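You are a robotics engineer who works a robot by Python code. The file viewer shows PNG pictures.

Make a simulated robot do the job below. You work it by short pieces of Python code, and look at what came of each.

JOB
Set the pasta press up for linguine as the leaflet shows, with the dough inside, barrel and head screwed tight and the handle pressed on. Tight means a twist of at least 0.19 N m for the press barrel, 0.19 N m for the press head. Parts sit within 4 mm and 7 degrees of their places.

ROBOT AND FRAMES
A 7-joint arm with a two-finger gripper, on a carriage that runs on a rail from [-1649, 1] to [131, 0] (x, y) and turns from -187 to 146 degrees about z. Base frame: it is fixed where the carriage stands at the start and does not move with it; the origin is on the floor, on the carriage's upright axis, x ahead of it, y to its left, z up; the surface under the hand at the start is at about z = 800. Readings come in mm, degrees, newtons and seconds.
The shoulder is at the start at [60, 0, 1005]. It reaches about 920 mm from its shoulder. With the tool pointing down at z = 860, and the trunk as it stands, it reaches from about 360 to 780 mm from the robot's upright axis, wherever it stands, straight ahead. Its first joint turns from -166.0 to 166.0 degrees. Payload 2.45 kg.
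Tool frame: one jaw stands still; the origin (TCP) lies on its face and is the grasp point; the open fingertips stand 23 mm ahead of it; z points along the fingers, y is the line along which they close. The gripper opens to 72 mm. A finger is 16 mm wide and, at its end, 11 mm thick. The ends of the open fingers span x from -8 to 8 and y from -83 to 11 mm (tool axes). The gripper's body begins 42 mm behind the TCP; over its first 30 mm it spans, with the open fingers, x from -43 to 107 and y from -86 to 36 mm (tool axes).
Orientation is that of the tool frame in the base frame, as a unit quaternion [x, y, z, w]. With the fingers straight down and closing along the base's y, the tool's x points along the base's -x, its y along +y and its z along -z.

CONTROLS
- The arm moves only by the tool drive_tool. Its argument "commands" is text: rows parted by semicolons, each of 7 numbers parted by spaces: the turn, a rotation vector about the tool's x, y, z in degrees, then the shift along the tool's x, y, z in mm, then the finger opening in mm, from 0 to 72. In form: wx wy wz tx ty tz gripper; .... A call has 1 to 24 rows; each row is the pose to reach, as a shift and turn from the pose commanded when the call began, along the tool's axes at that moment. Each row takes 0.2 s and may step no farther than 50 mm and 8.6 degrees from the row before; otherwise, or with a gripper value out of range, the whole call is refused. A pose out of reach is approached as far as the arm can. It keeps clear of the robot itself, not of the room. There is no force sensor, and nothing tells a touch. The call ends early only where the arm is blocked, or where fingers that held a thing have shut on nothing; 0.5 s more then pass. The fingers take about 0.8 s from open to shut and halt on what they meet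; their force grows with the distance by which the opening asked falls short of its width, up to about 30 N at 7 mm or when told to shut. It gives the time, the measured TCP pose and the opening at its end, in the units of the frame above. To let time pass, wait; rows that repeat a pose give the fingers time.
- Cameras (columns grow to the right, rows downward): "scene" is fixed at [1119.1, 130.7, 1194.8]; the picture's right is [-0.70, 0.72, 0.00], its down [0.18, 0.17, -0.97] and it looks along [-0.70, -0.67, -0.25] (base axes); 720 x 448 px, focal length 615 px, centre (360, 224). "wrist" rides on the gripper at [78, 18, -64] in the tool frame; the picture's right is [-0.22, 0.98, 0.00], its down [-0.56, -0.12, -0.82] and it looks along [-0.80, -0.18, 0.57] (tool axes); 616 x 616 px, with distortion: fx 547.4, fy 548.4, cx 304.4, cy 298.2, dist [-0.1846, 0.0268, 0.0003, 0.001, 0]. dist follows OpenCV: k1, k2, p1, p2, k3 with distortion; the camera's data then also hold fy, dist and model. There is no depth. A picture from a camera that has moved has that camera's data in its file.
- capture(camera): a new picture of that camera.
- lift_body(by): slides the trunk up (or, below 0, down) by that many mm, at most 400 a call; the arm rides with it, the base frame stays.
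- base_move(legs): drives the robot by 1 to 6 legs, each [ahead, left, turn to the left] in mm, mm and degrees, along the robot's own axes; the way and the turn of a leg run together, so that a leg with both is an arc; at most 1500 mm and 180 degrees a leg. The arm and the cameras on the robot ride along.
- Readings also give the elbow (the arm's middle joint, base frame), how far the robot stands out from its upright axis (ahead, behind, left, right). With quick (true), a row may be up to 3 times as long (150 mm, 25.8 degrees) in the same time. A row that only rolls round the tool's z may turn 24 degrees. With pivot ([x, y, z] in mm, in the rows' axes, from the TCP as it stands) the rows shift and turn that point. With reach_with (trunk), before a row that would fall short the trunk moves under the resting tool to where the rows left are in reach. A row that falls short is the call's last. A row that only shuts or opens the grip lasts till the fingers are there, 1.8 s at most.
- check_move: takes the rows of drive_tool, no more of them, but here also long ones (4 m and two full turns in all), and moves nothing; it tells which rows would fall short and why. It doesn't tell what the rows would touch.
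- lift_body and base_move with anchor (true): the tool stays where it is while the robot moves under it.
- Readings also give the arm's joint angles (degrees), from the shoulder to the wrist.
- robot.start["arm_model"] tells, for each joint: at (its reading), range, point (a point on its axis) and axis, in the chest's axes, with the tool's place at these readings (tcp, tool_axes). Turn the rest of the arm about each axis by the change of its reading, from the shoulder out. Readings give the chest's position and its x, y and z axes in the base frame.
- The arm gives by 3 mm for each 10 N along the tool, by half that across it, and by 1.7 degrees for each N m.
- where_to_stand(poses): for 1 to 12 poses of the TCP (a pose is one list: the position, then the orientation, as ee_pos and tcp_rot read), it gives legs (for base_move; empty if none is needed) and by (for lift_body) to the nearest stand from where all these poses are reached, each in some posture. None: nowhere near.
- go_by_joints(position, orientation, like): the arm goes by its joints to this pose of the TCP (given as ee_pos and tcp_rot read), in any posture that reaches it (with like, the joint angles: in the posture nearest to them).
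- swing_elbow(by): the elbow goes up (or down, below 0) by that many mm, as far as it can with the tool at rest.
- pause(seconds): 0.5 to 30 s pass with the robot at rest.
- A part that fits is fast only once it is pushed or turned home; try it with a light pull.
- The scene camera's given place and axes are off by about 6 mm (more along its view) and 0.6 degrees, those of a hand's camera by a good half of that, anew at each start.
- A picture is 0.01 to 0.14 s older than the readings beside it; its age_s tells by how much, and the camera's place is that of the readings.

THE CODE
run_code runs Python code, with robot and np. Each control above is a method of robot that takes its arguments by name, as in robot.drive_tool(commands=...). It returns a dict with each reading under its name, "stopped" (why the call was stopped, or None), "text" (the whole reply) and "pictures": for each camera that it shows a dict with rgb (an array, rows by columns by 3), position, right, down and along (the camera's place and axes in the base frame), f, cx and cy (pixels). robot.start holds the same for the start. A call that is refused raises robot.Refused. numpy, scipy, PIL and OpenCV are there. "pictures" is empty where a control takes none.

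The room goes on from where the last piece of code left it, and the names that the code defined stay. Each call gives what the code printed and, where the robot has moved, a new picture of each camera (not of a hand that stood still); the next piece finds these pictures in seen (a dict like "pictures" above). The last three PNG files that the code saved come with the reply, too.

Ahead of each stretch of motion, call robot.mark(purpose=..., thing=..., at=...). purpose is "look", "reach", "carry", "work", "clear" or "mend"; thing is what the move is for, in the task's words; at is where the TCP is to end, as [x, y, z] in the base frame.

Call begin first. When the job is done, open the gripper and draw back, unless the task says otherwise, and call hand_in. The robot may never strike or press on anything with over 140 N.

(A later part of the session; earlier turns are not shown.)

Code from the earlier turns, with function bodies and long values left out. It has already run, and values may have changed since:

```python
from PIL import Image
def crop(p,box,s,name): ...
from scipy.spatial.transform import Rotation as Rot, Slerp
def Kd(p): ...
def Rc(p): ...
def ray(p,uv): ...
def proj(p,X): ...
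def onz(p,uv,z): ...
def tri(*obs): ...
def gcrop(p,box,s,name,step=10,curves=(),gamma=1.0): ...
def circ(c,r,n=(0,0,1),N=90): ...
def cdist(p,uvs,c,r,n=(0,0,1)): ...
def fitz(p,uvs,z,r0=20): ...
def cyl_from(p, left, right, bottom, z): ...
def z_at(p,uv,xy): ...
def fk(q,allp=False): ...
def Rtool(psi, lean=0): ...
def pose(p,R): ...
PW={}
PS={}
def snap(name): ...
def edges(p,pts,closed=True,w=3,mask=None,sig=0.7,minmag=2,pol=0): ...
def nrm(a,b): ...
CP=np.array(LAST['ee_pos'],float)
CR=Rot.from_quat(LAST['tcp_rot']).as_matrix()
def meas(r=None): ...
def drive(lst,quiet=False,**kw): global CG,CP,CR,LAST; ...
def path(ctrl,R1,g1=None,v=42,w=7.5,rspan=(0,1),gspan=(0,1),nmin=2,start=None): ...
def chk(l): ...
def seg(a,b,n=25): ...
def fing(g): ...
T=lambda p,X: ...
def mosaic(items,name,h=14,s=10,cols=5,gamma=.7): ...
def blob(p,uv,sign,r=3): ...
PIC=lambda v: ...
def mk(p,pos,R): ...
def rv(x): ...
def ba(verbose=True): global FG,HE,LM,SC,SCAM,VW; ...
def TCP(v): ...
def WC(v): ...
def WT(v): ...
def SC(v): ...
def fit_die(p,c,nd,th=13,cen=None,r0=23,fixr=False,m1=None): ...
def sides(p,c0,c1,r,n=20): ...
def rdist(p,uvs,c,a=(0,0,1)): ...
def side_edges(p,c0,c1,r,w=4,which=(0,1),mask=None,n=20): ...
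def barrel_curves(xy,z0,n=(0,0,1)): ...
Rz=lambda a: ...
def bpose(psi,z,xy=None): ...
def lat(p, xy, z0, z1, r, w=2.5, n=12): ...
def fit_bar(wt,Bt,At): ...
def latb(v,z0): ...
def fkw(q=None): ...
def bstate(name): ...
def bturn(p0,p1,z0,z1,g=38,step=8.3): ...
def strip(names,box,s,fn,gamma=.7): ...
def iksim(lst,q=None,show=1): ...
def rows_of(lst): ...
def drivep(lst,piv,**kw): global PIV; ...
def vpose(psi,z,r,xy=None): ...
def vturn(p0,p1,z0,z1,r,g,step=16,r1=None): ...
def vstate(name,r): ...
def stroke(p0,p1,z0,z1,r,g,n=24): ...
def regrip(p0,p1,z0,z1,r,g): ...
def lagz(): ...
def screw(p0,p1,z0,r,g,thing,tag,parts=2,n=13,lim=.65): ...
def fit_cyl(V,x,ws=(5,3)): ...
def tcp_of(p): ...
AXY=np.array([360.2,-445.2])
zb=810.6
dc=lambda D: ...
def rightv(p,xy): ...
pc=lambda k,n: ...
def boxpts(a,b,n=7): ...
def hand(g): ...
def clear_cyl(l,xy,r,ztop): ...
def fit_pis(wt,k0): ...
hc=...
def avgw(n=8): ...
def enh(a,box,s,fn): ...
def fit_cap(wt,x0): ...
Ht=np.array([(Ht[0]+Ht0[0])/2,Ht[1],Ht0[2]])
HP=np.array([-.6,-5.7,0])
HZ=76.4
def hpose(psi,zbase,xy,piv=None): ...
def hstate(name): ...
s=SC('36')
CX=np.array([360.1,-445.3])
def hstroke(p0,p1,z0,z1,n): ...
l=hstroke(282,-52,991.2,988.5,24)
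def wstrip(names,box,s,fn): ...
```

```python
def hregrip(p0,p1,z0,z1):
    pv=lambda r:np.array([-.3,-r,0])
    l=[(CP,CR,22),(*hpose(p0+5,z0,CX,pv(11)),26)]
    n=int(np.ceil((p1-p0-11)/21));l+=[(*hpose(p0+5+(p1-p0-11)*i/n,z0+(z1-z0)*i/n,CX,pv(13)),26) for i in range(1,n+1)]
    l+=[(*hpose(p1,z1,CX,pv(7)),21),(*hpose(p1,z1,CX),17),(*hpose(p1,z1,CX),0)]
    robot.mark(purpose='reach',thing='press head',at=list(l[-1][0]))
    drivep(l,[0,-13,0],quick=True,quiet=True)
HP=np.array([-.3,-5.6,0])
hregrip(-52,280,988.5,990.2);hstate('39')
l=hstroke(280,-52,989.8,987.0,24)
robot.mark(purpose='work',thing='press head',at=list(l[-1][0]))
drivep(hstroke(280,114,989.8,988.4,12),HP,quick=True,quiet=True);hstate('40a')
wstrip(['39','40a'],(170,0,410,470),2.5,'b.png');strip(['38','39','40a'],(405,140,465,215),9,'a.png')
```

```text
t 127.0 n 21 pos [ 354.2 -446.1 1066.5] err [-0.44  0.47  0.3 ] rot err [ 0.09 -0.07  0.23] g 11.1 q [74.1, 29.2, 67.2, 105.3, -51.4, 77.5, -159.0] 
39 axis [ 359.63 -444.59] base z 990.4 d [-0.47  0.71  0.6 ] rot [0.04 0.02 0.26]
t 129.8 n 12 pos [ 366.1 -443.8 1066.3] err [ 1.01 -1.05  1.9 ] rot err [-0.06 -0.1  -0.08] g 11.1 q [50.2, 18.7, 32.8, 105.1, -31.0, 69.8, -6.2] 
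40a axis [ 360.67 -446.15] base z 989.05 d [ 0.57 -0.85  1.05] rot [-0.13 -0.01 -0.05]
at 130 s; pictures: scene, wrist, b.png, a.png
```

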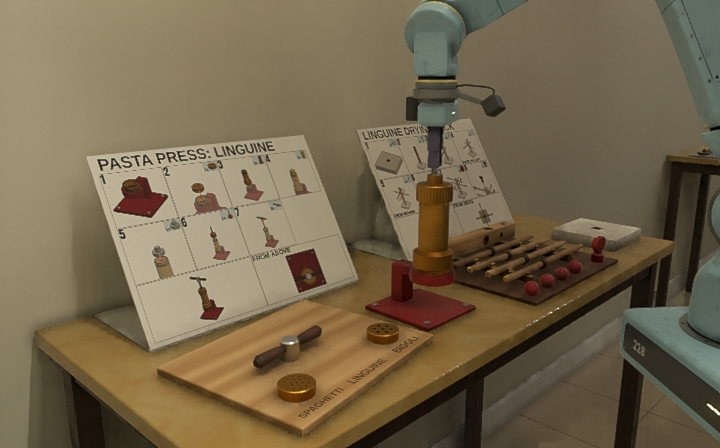

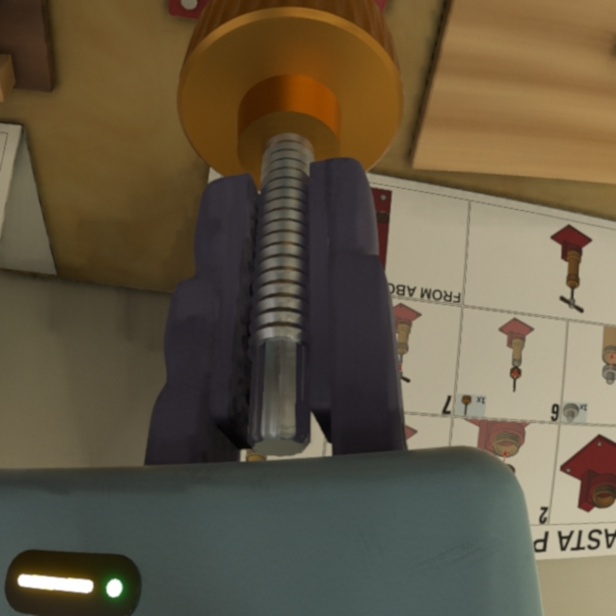

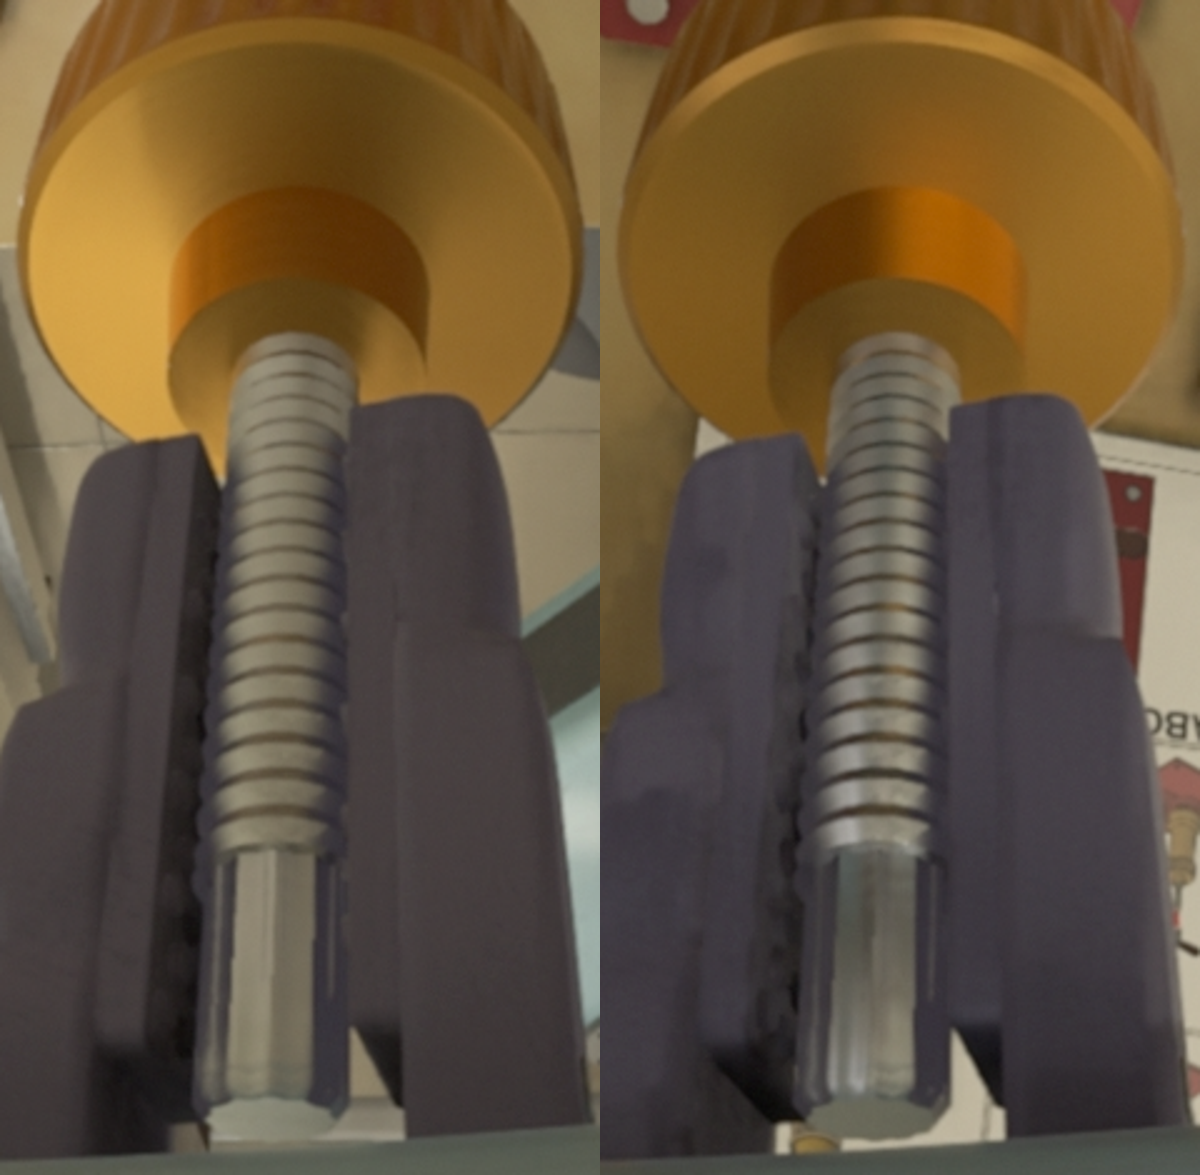

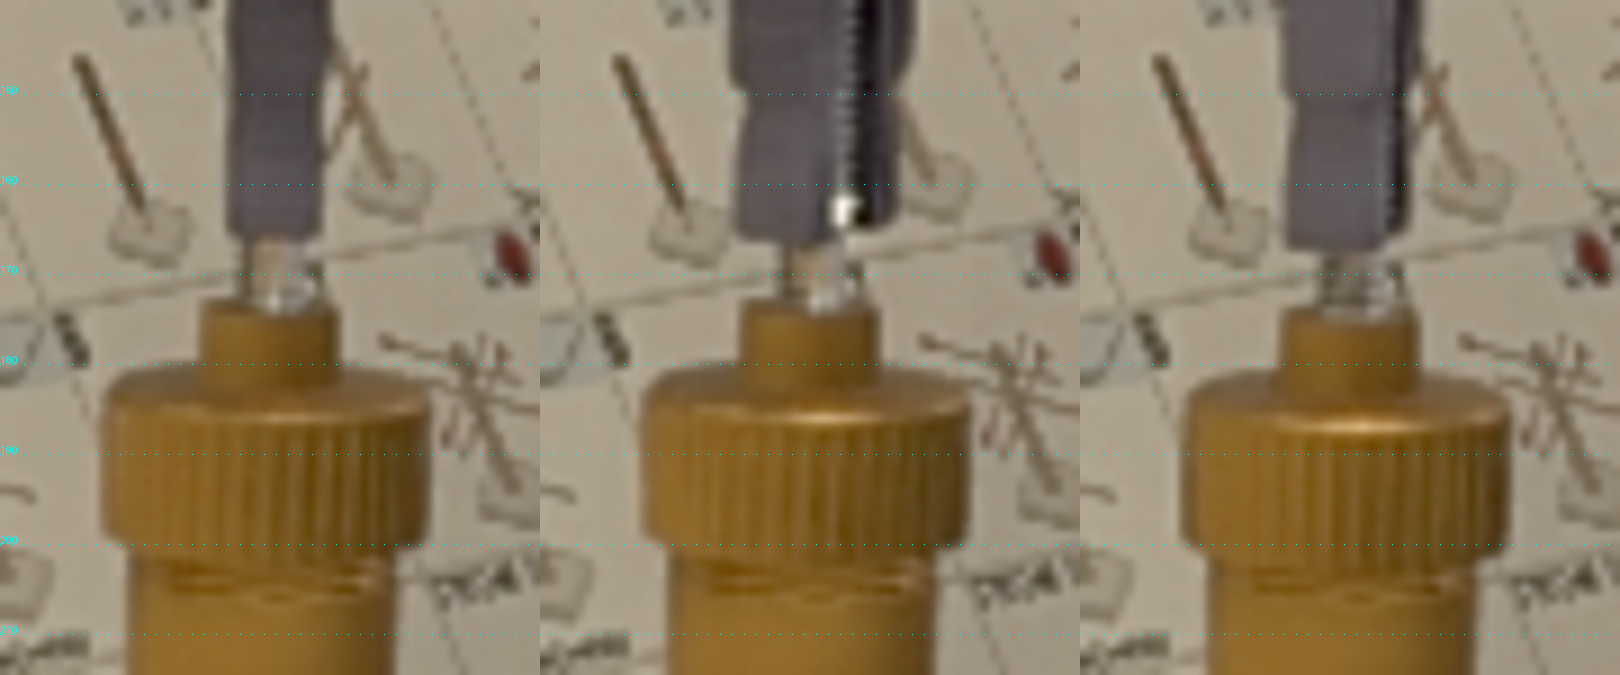

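```python
drivep(hstroke(114,-52,988.4,987.0,12),HP,quick=True,quiet=True);hstate('40b')
wstrip(['39','40a','40b'],(170,0,410,470),2.2,'b.png');strip(['39','40a','40b'],(405,140,465,215),9,'a.png')
```

```text
t 132.6 n 12 pos [ 355.2 -448.  1064.5] err [-0.67  0.98  1.5 ] rot err [0.15 0.05 0.05] g 11.1 q [27.3, 16.6, 1.9, 105.0, -19.5, 68.7, 147.8] 
40b axis [ 359.66 -444.36] base z 987.79 d [-0.44  0.94  1.19] rot [ 0.07  0.05 -0.01]
at 133 s; pictures: scene, wrist, b.png, a.png
```

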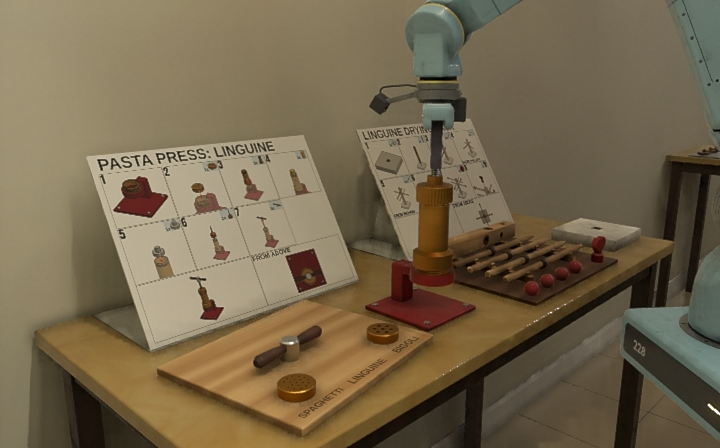

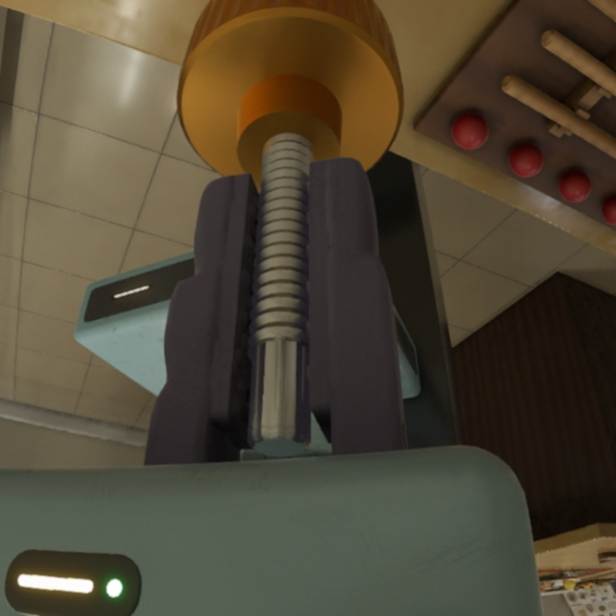

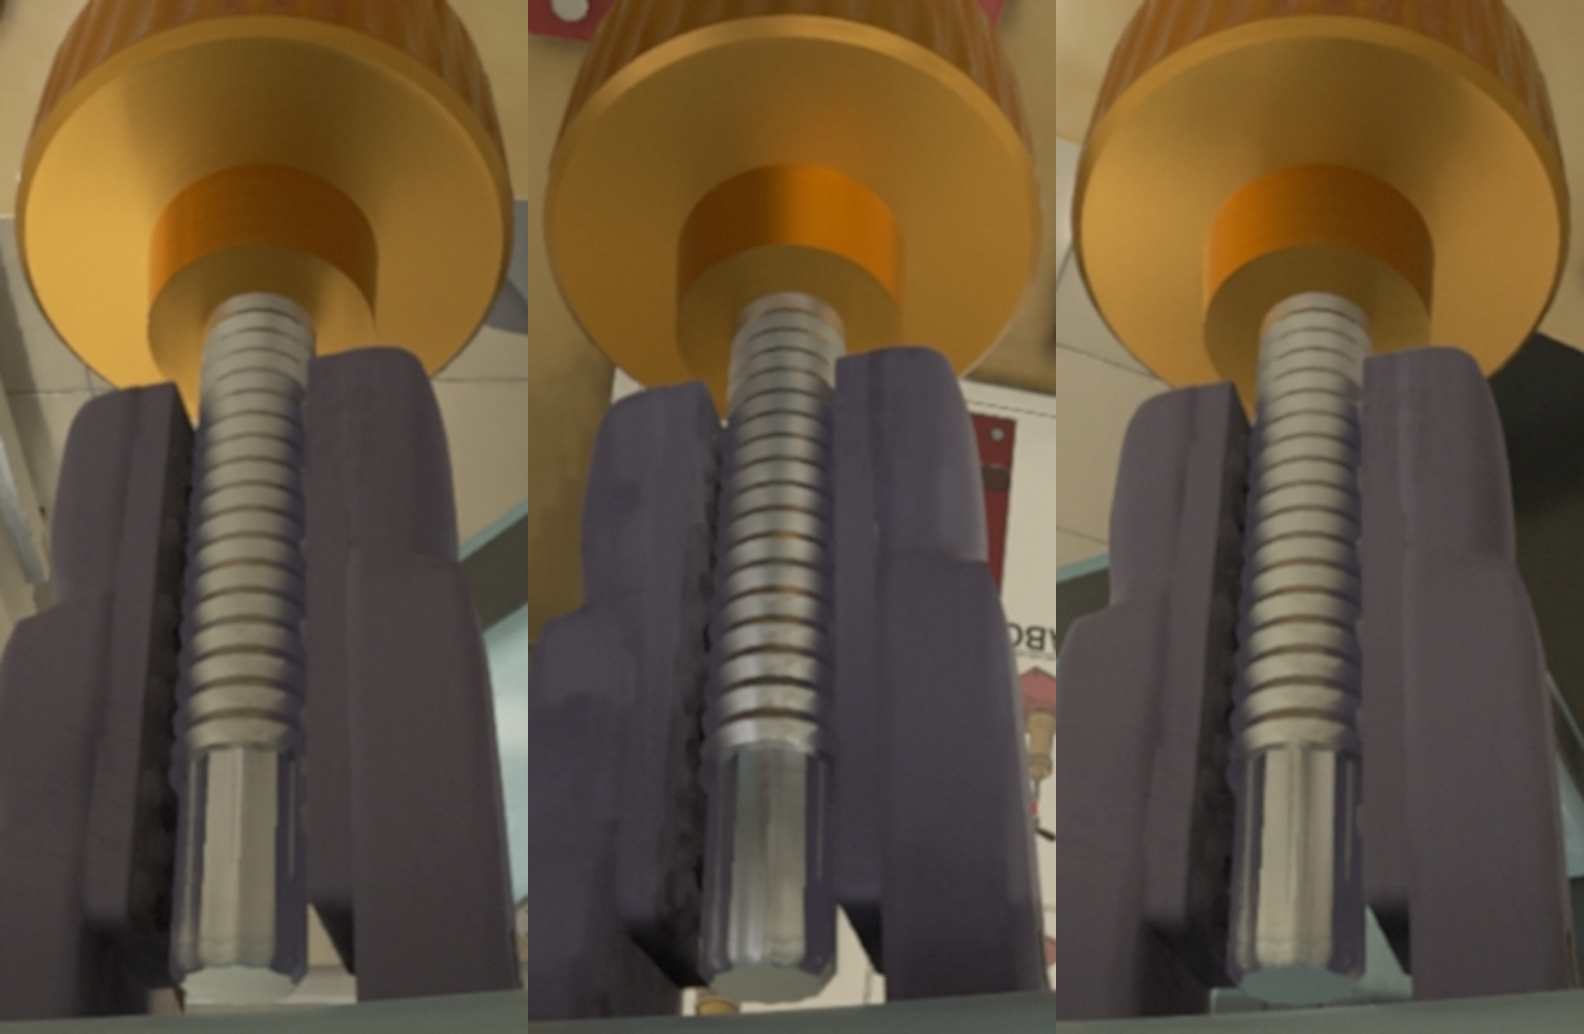

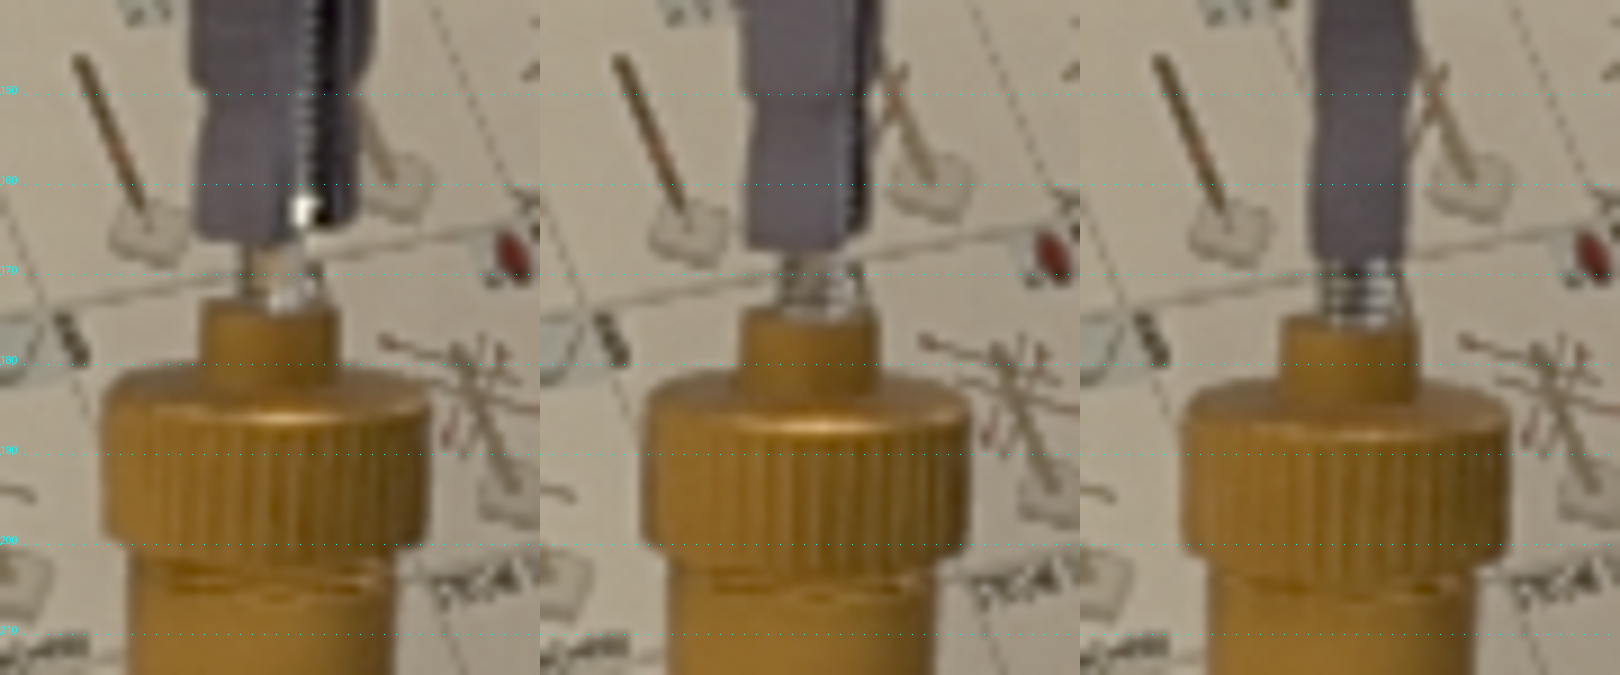

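```python
def caph(n):
    a=PS[n]['rgb'].astype(float);out=[]
    for us in (slice(419,425),slice(444,450)):
        c=(a[176:190,us,1]**1).mean(1);bg=c[:2].mean();fg=c[-3:].mean()
        b=a[176:190,us,2].mean(1);out.append(np.sum((b-b[-3:].mean())/(b[:2].mean()-b[-3:].mean())))
    return np.round(np.array(out)*1.58,2)
for n in ('37','38','39','40a','40b'):print(n,caph(n))
hregrip(-52,280,987.0,987.4);hstate('41');print(caph('41'))
robot.mark(purpose='work',thing='press head',at=list(hpose(-52,984.3,CX)[0]))
prev=caph('41').mean();names=['41']
for i,(a,b) in enumerate(((280,170),(170,60),(60,-52))):
    drivep(hstroke(a,b,987-(280-a)/120,987-(280-b)/120,8),HP,quick=True,quiet=True);n='42'+'abc'[i];hstate(n);h=caph(n).mean();print(n,caph(n),h-prev);names.append(n)
    if h-prev<.55:break
    prev=h
wstrip(names,(170,0,410,470),1.8,'b.png');strip(names,(410,150,460,215),8,'a.png')
```

```text
37 [6.39 7.24]
38 [ 8.84 10.59]
39 [ 8.97 10.54]
40a [10.26 11.64]
40b [11.24 12.47]
t 137.3 n 21 pos [ 355.7 -446.  1062.6] err [ 1.06  0.57 -0.8 ] rot err [ 0.01 -0.16  0.23] g 11.1 q [74.6, 30.2, 68.3, 105.7, -52.7, 77.4, -157.7] 
41 axis [ 359.92 -444.91] base z 986.28 d [-0.18  0.39 -0.72] rot [ 0.02 -0.11  0.24]
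[11.06 12.44]
t 139.3 n 8 pos [ 361.1 -438.8 1061.3] err [ 0.32  0.93 -0.78] rot err [0.   0.   0.13] g 11.1 q [59.2, 20.3, 44.2, 106.4, -35.7, 70.2, -58.1] 
42a axis [ 360.27 -444.58] base z 985.68 d [ 0.17  0.72 -0.  ] rot [-0.03  0.04  0.11]
42a [11.91 12.82] 0.6150000000000002
t 141.3 n 8 pos [ 364.8 -448.8 1061.6] err [-0.3  -0.96  0.43] rot err [-0.06  0.1  -0.16] g 11.1 q [43.2, 18.3, 23.4, 104.7, -27.3, 68.9, 44.6] 
42b axis [ 359.66 -445.32] base z 984.82 d [-0.44 -0.02  0.06] rot [ 0.    0.03 -0.16]
42b [12.86 13.2 ] 0.6649999999999991
t 143.3 n 8 pos [ 355.3 -448.4 1060.7] err [-0.57  0.58  0.47] rot err [0.05 0.1  0.05] g 11.1 q [27.5, 16.8, 2.1, 105.5, -19.2, 67.7, 148.0] 
42c axis [ 359.7  -444.91] base z 983.66 d [-0.4   0.39 -0.17] rot [-0.02  0.02  0.19]
42c [13.39 13.86] 0.5950000000000006
at 143 s; pictures: scene, wrist, b.png, a.png
```

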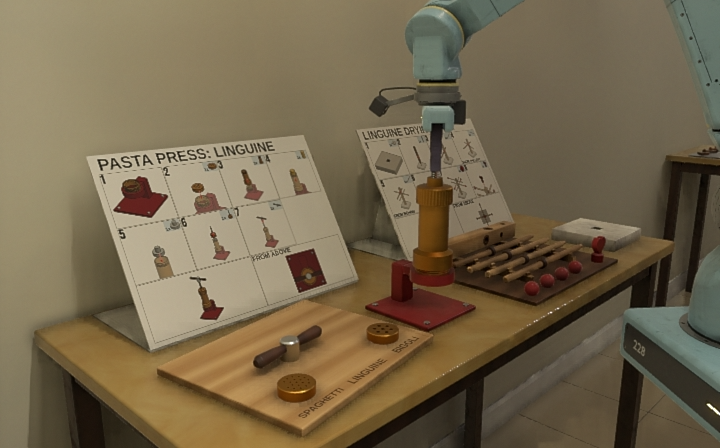

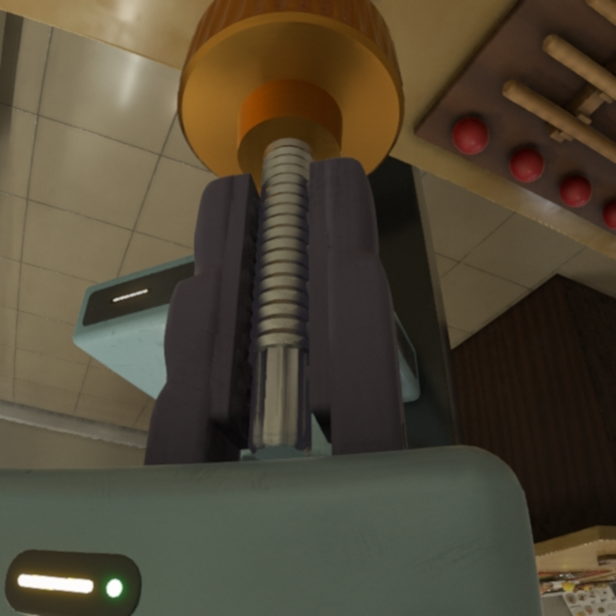

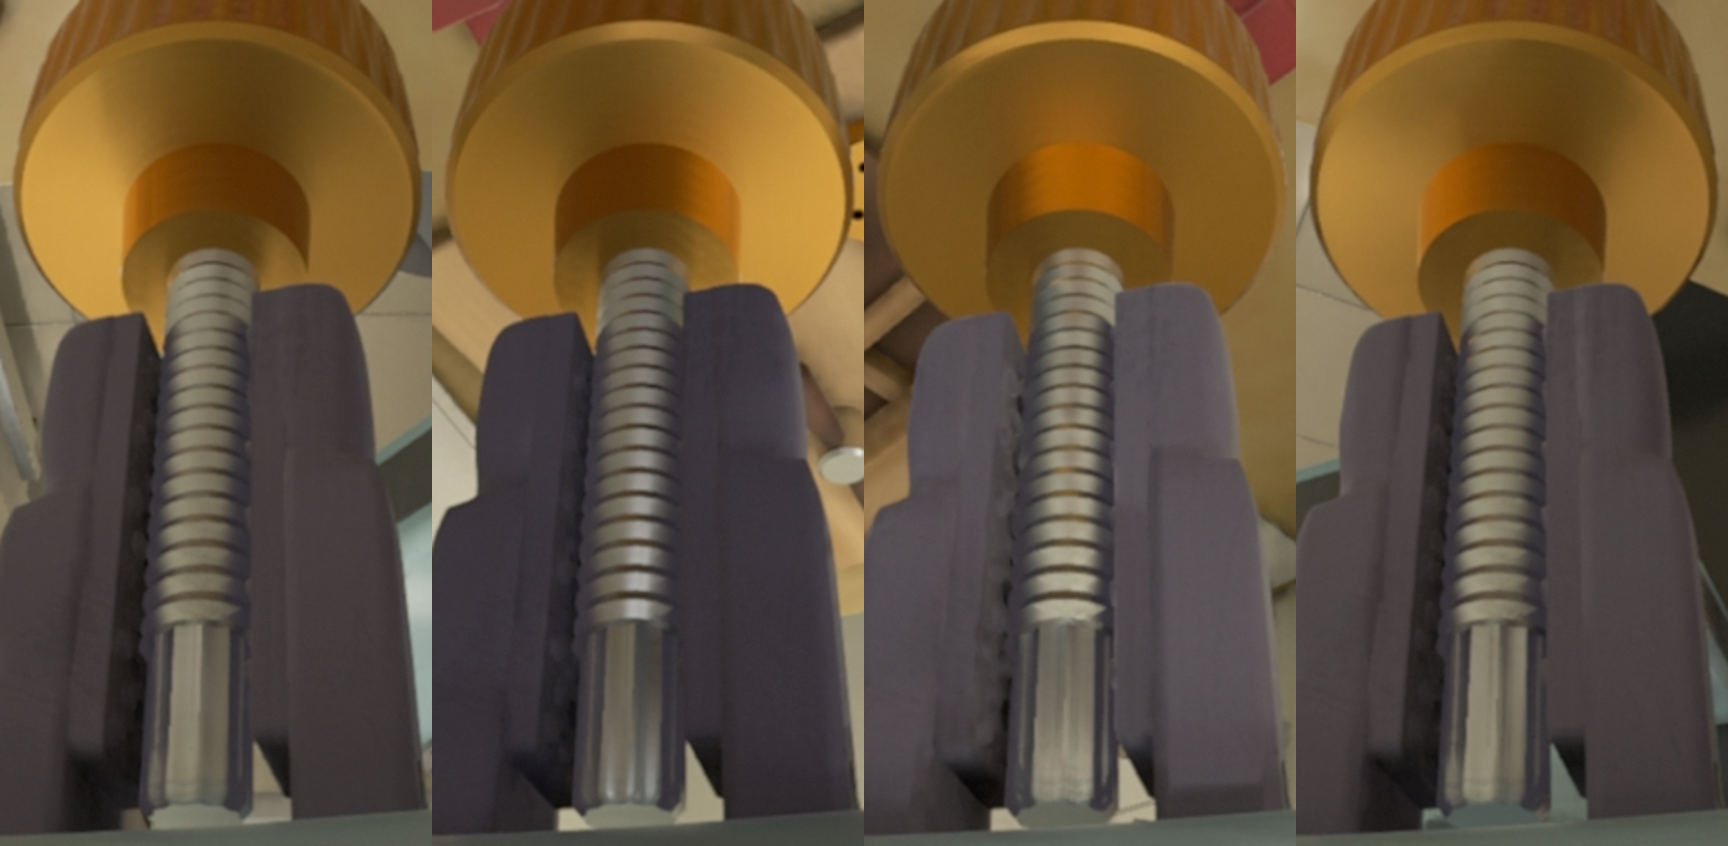

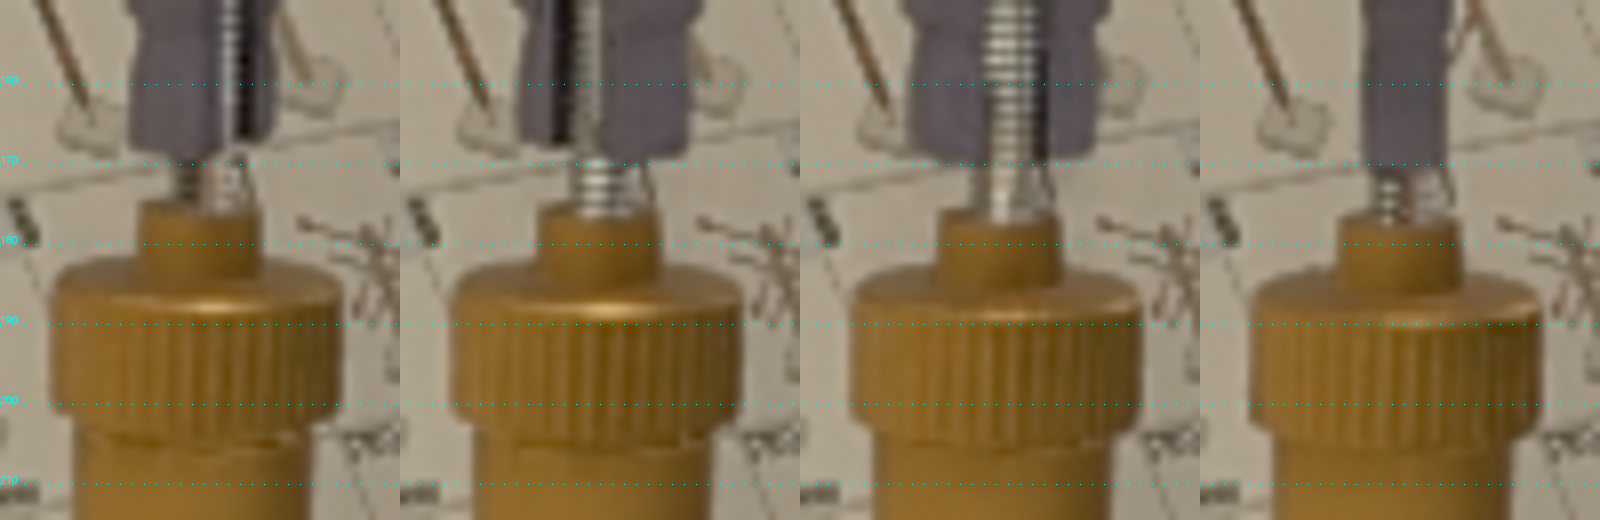

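```python
wt=WT('42c');print('palm edge',[onz(wt,uv,-42) for uv in ((100,466),(200,463),(300,458))])
def cpose(psi,L,zc,pt):
    R=Rtool(psi,-L);return np.array([*CX,zc])-R@np.array(pt,float),R
ZC=985+12;ZT=985+110;L=37
top_end=np.array([0,13])+98*np.array([np.sin(np.radians(L)),-np.cos(np.radians(L))]);print(top_end, ZT-CP[2])
from scipy.interpolate import PchipInterpolator as PC
us=[0,.12,.3,.55,.78,1];F=PC(us,np.array([[0,-34.5,0,-9],[3,-31,3,-26],[15,-29,13,-36],[36,-30,27,-36],[50,-43,36,-36],[*top_end,L,-35]]))
P0=135;n=17;l=[(CP,CR,24)]
for i in range(1,n+1):
    u=i/n;xt,zt,Li,y=F(u);s=min(u/.88,1);s=s*s*(3-2*s)
    l.append((*cpose(-52+(P0+52)*s,Li,ZT,[xt,y,zt]),72))
CPT=[0,-28.4,13]
l+=[(*cpose(P0,L,ZC,[0,-30,13]),68),(*cpose(P0,L,ZC,CPT),63),(*cpose(P0,L,ZC,CPT),45)]
def cstroke(p0,p1,z0,z1,step=8.3):
    n=int(np.ceil(abs(p1-p0)/step));return [(*cpose(p0+(p1-p0)*i/n,L,z0+(z1-z0)*i/n,CPT),45) for i in range(1,n+1)]
_=iksim(l+cstroke(P0,-25,ZC,ZC-1.3),show=3)
print([round(float(np.degrees(Rot.from_matrix(a[1].T@b[1]).magnitude()))) for a,b in zip(l,l[1:])])
# spindle clearance from the palm block
for p,R,g in l:
    X=(seg([*CX,1030],[*CX,ZT],30)-p)@R;d=np.hypot(np.maximum(X[:,0]-27,0),np.maximum(X[:,2]+42,0)).min();print(round(d,1),end=' ')
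chk(l);chk(l[1::2]+cstroke(P0,-25,ZC,ZC-1.3,16))
```

```text
palm edge [array([ 17.07, -26.51, -42.  ]), array([ 16.85, -11.69, -42.  ]), array([ 16.6 ,   1.54, -42.  ])]
[ 58.98 -65.27] 34.76666666666665
swivel 0.6909421276292241
[[ 29.  17.   2. 105. -19.  67. 144.]
 [ 33.  17.   2. 105.  -9.  62. 107.]
 [ 34.  24.   2.  96.  -2.  79.  43.]
 [ 28.  33.   1.  84. -23. 108. -11.]
 [ 20.  35.   1.  86. -42. 116. -43.]
 [ 18.  35.   1.  90. -44. 111. -46.]
 [ 19.  36.   1.  90. -44. 110. -46.]
 [ 22.  37.   1.  88. -38. 113. -37.]
 [ 27.  38.   1.  87. -26. 111. -21.]
 [ 32.  36.   1.  90. -11. 103.  -2.]
 [ 37.  33.   1.  96.   4.  90.  16.]
 [ 40.  28.   1. 105.  20.  74.  33.]
 [ 42.  23.   2. 115.  36.  56.  48.]
 [ 41.  17.   2. 124.  55.  37.  61.]]
[3, 7, 11, 14, 16, 18, 19, 19, 19, 18, 16, 14, 10, 7, 2, 0, 0, 0, 0, 0]
7.2 9.5 11.0 11.9 12.7 13.0 13.0 12.8 12.8 14.3 16.2 17.7 18.3 18.1 17.6 16.2 14.2 11.5 11.5 11.5 11.5 21 every row is in reach
20 every row is in reach
at 143 s; pictures: scene, wrist
```

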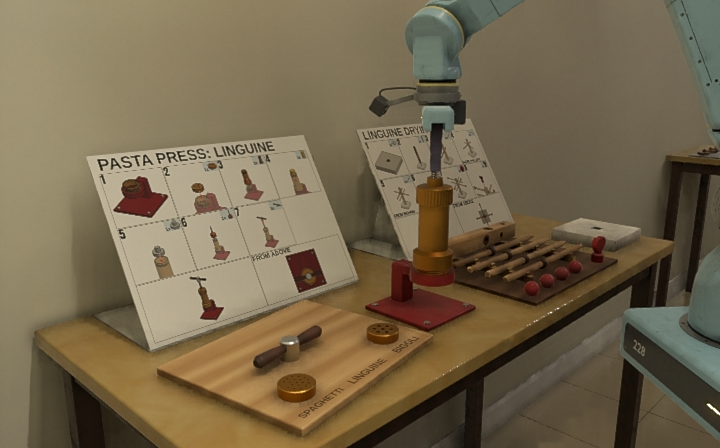

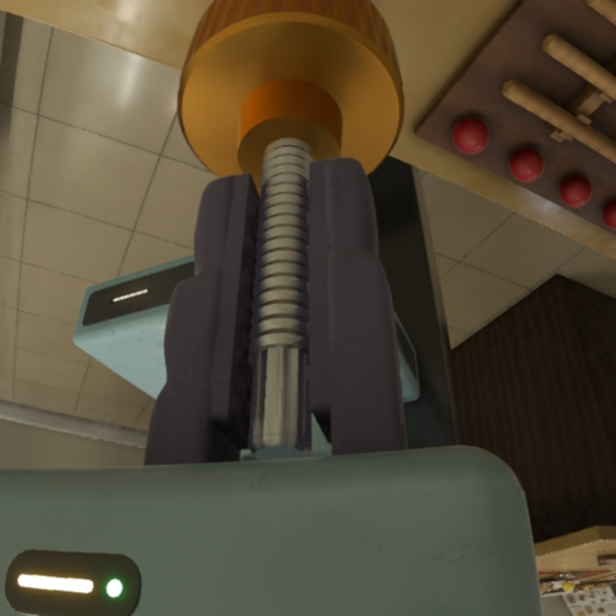

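```python
us=[0,.14,.36,.7,1];F=PC(us,np.array([[0,-34.5,0,-9],[3,-31,3,-26],[15,-29,13,-36],[38,-30,29,-36],[54,-48,L,-36]]))
n=16;l=[(CP,CR,24)]
for i in range(1,n+1):
    u=i/n;xt,zt,Li,y=F(u);s=min(u/.94,1);s=s*s*(3-2*s)
    l.append((*cpose(-52+(P0+52)*s,Li,ZT,[xt,y,zt]),72))
if chk(l):
    robot.mark(purpose='reach',thing='press head',at=list(cpose(P0,L,ZC,CPT)[0]))
    drivep(l,[10,-36,0],quick=True);snap('43');print(TCP('43')[0]-CP,fkw()[0]-CP)
    gcrop(WC('43'),(0,0,420,470),2.5,'a.png',step=20,gamma=.7,curves=hc(AXY,985))
    gcrop(SC('43'),(340,60,520,240),6,'b.png',gamma=.8)
```

```text
17 every row is in reach
t 147.3 n 17 pos [ 396.3 -428.9 1024.4] err [0.68 1.01 0.23] rot err [0.02 0.09 0.11] g 72.0 q [41.2, 40.2, 38.7, 88.3, -63.5, 121.3, -33.7] 
["joints allow a turn about the tool's z of: [320.0, -140.0]"]
[0.16 0.59 0.08] [-0.8   0.24 -0.12]
at 147 s; pictures: scene, wrist, a.png, b.png
```

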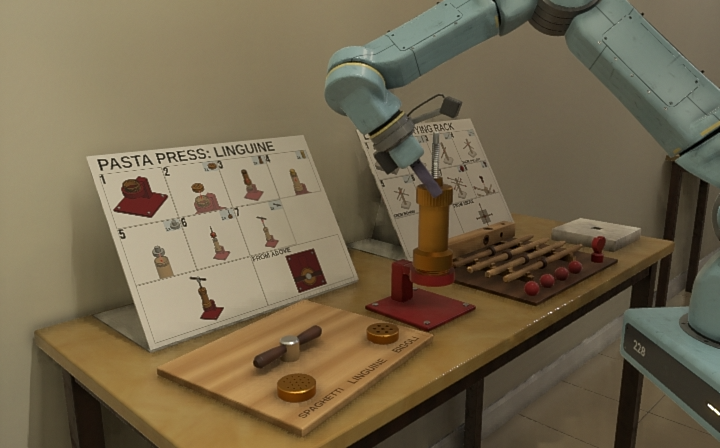

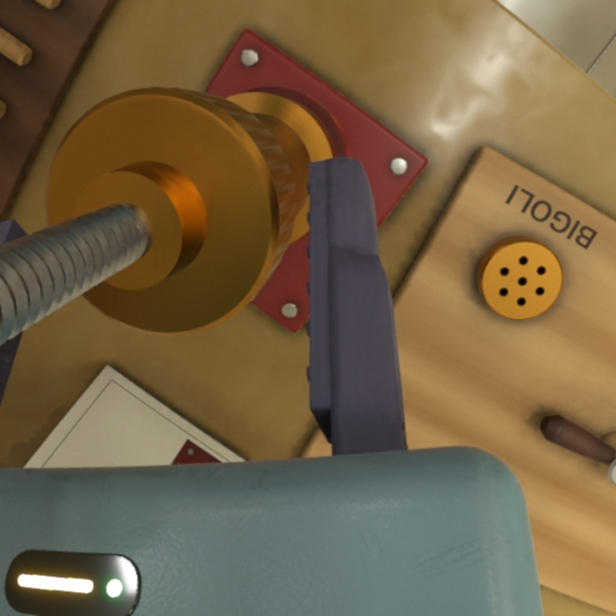

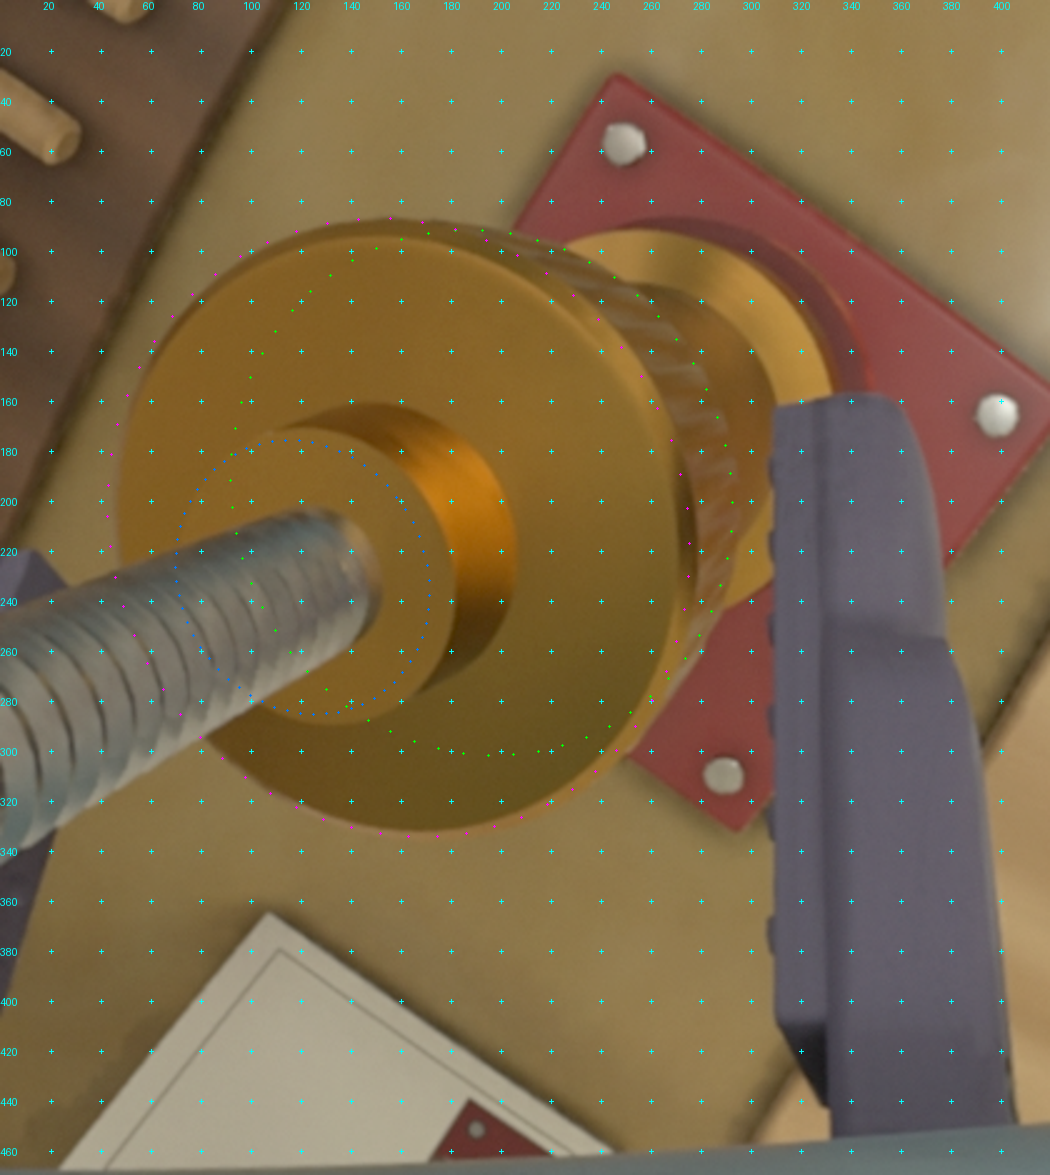

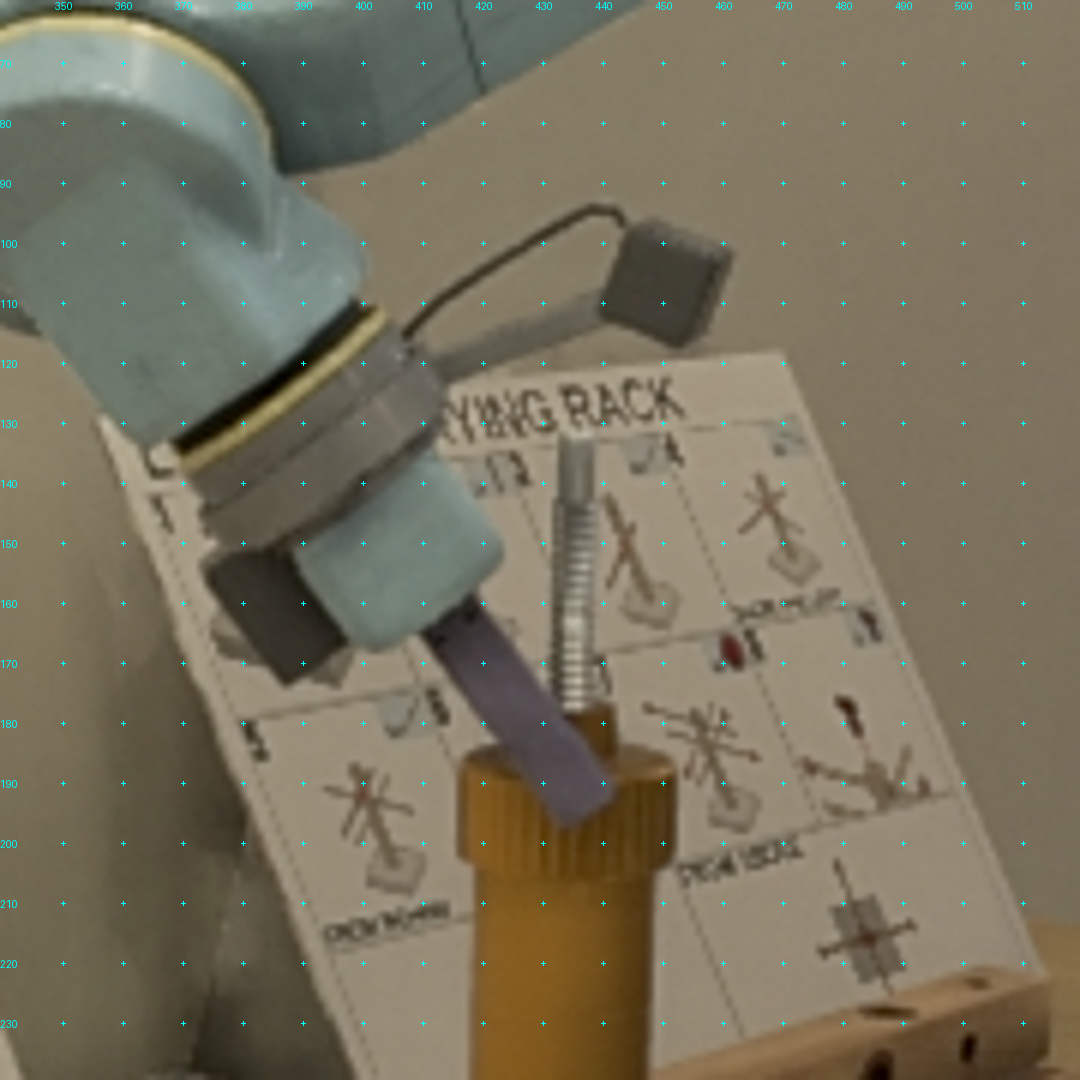

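```python
def cstate(name):
    snap(name);t,R=tcp_of(PW[name]);t3,R3=fkw();P=np.array(CPT,float)
    b=(t+R@P+t3+R3@P+[0,0,.6])/2;c=CP+CR@P
    e=np.mean([Rot.from_matrix(x@CR.T).as_rotvec(degrees=True) for x in (R,R,R3)],0)
    print(name,'cap',b,'d',b-c,'rot',e,'h',caph(name));return e[2]
l=[(*cpose(P0,L,ZC,[-3,-35,22]),72),(*cpose(P0,L,ZC,[-.5,-32,14]),70),(*cpose(P0,L,ZC,CPT),66),(*cpose(P0,L,ZC,CPT),62),(*cpose(P0,L,ZC,CPT),45)]
r=drive(l);cstate('44')
if not r['stopped'] and 54<r['grip_width']<59:
    robot.mark(purpose='work',thing='press head',at=list(cpose(40,L,ZC,CPT)[0]))
    ps=[135,85,44,3,-25];names=['44']
    for i in range(4):
        r=drivep(cstroke(ps[i],ps[i+1],ZC-(135-ps[i])/120,ZC-(135-ps[i+1])/120,8.4),CPT,quiet=True);n='45'+'abcd'[i];lg=cstate(n);names.append(n);PSI=ps[i+1]
        if r['stopped'] or lg>.55:break
    strip(names,(405,150,465,215),6,'a.png')
```

```text
t 148.8 n 5 pos [ 386.5 -431.5 1008.7] err [ 0.79 -0.75  1.32] rot err [0.02 0.09 0.11] g 56.8 q [42.2, 41.0, 38.5, 90.3, -62.4, 117.6, -31.6] 
["joints allow a turn about the tool's z of: [320.0, -140.0]"]
44 cap [ 360.53 -445.86  997.61] d [ 0.43 -0.56  0.61] rot [0.11 0.07 0.1 ] h [-36.31  13.81]
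t 150.4 n 6 pos [ 390.1 -455.7 1007.4] err [ 2.39 -0.13  0.43] rot err [ 0.07 -0.1  -0.08] g 56.8 q [50.0, 41.6, 35.0, 87.3, -33.5, 105.6, 5.4] 
45a cap [ 360.42 -445.52  996.98] d [ 0.32 -0.22  0.39] rot [ 0.11 -0.1  -0.08] h [13.01  9.2 ]
t 151.8 n 5 pos [ 375.4 -469.5 1007. ] err [1.2  1.66 0.38] rot err [-0.02 -0.19  0.7 ] g 56.3 q [55.8, 35.1, 28.9, 97.3, -4.3, 81.1, 33.1] 
45b cap [ 361.05 -444.2   996.06] d [ 0.95  1.1  -0.18] rot [ 0.01 -0.3   0.65] h [13.41 14.21]
at 152 s; pictures: scene, wrist, a.png
```

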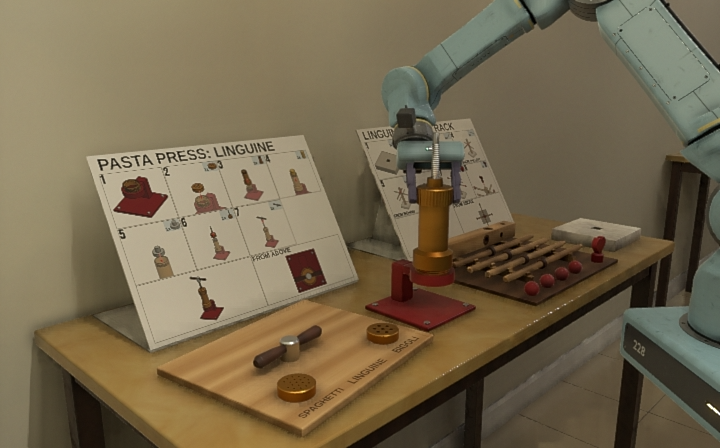

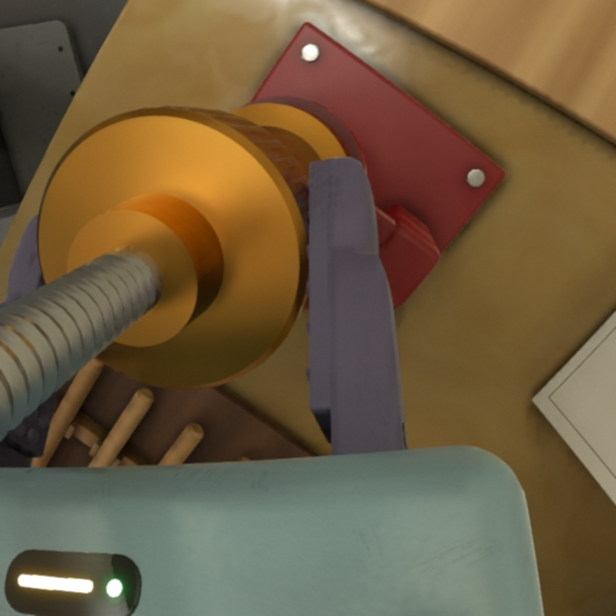

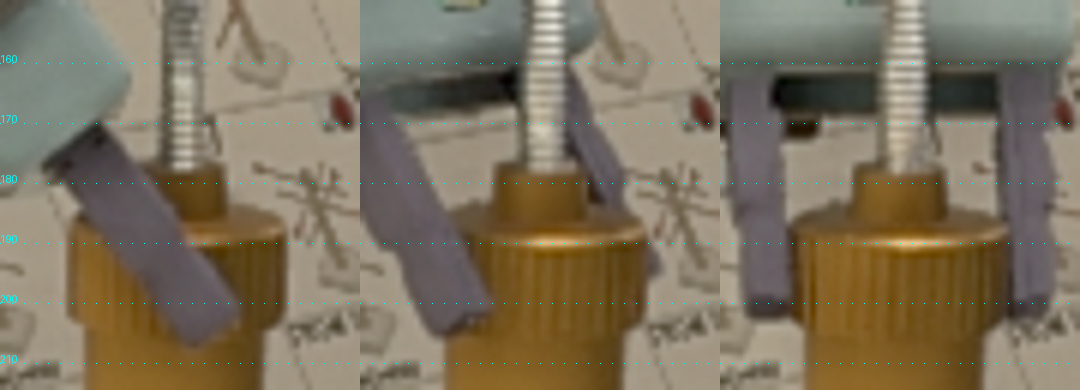

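```python
r=drivep(cstroke(44,32,ZC-.76,ZC-.8,4),CPT,quiet=True);cstate('46')
wstrip(['44','45a','45b','46'],(100,80,330,420),1.8,'b.png')
# handle measurement meanwhile
sc=SC('46')
HB=fit_cyl([(sc,813,822,None),(WC('3'),813,822,lambda u,m:u[0]>400),(WC('4'),813,820,lambda u,m:u[0]>420),(WC('5'),815,833,lambda u,m:u[0]>480),(WC('11'),815,833,lambda u,m:u[0]>435)],[638,-469,13],ws=(4,3))
print(z_at(sc,(289,339),HB[:2]))
hbc=lambda xy,z0:[circ([*xy,z0+z],r,N=50) for z,r in ((0,13),(25,13),(26.5,11.5))]
gcrop(WC('4'),(260,290,580,410),5,'a.png',step=20,gamma=.7,curves=hbc(HB[:2],zb))
gcrop(sc,(240,315,335,380),14,'c.png',gamma=.7,curves=hbc(HB[:2],zb))
```

```text
t 152.7 n 3 pos [ 370.7 -472.2 1005.9] err [ 2.19  1.33 -0.68] rot err [0.01 0.09 1.6 ] g 56.5 q [56.5, 32.4, 26.6, 101.2, 3.9, 73.6, 39.5] 
46 cap [ 361.16 -444.23  995.96] d [ 1.06  1.07 -0.24] rot [-0.05 -0.06  1.56] h [13.63 14.08]
[ 638.69 -467.53   12.62] [32, 11, 6, 18, 18] [12.06, 12.69, 12.5, 12.84, 12.43] 0.4841956392526116
[ 639.54 -468.22  837.23]
at 153 s; pictures: scene, wrist, b.png, a.png, c.png
```

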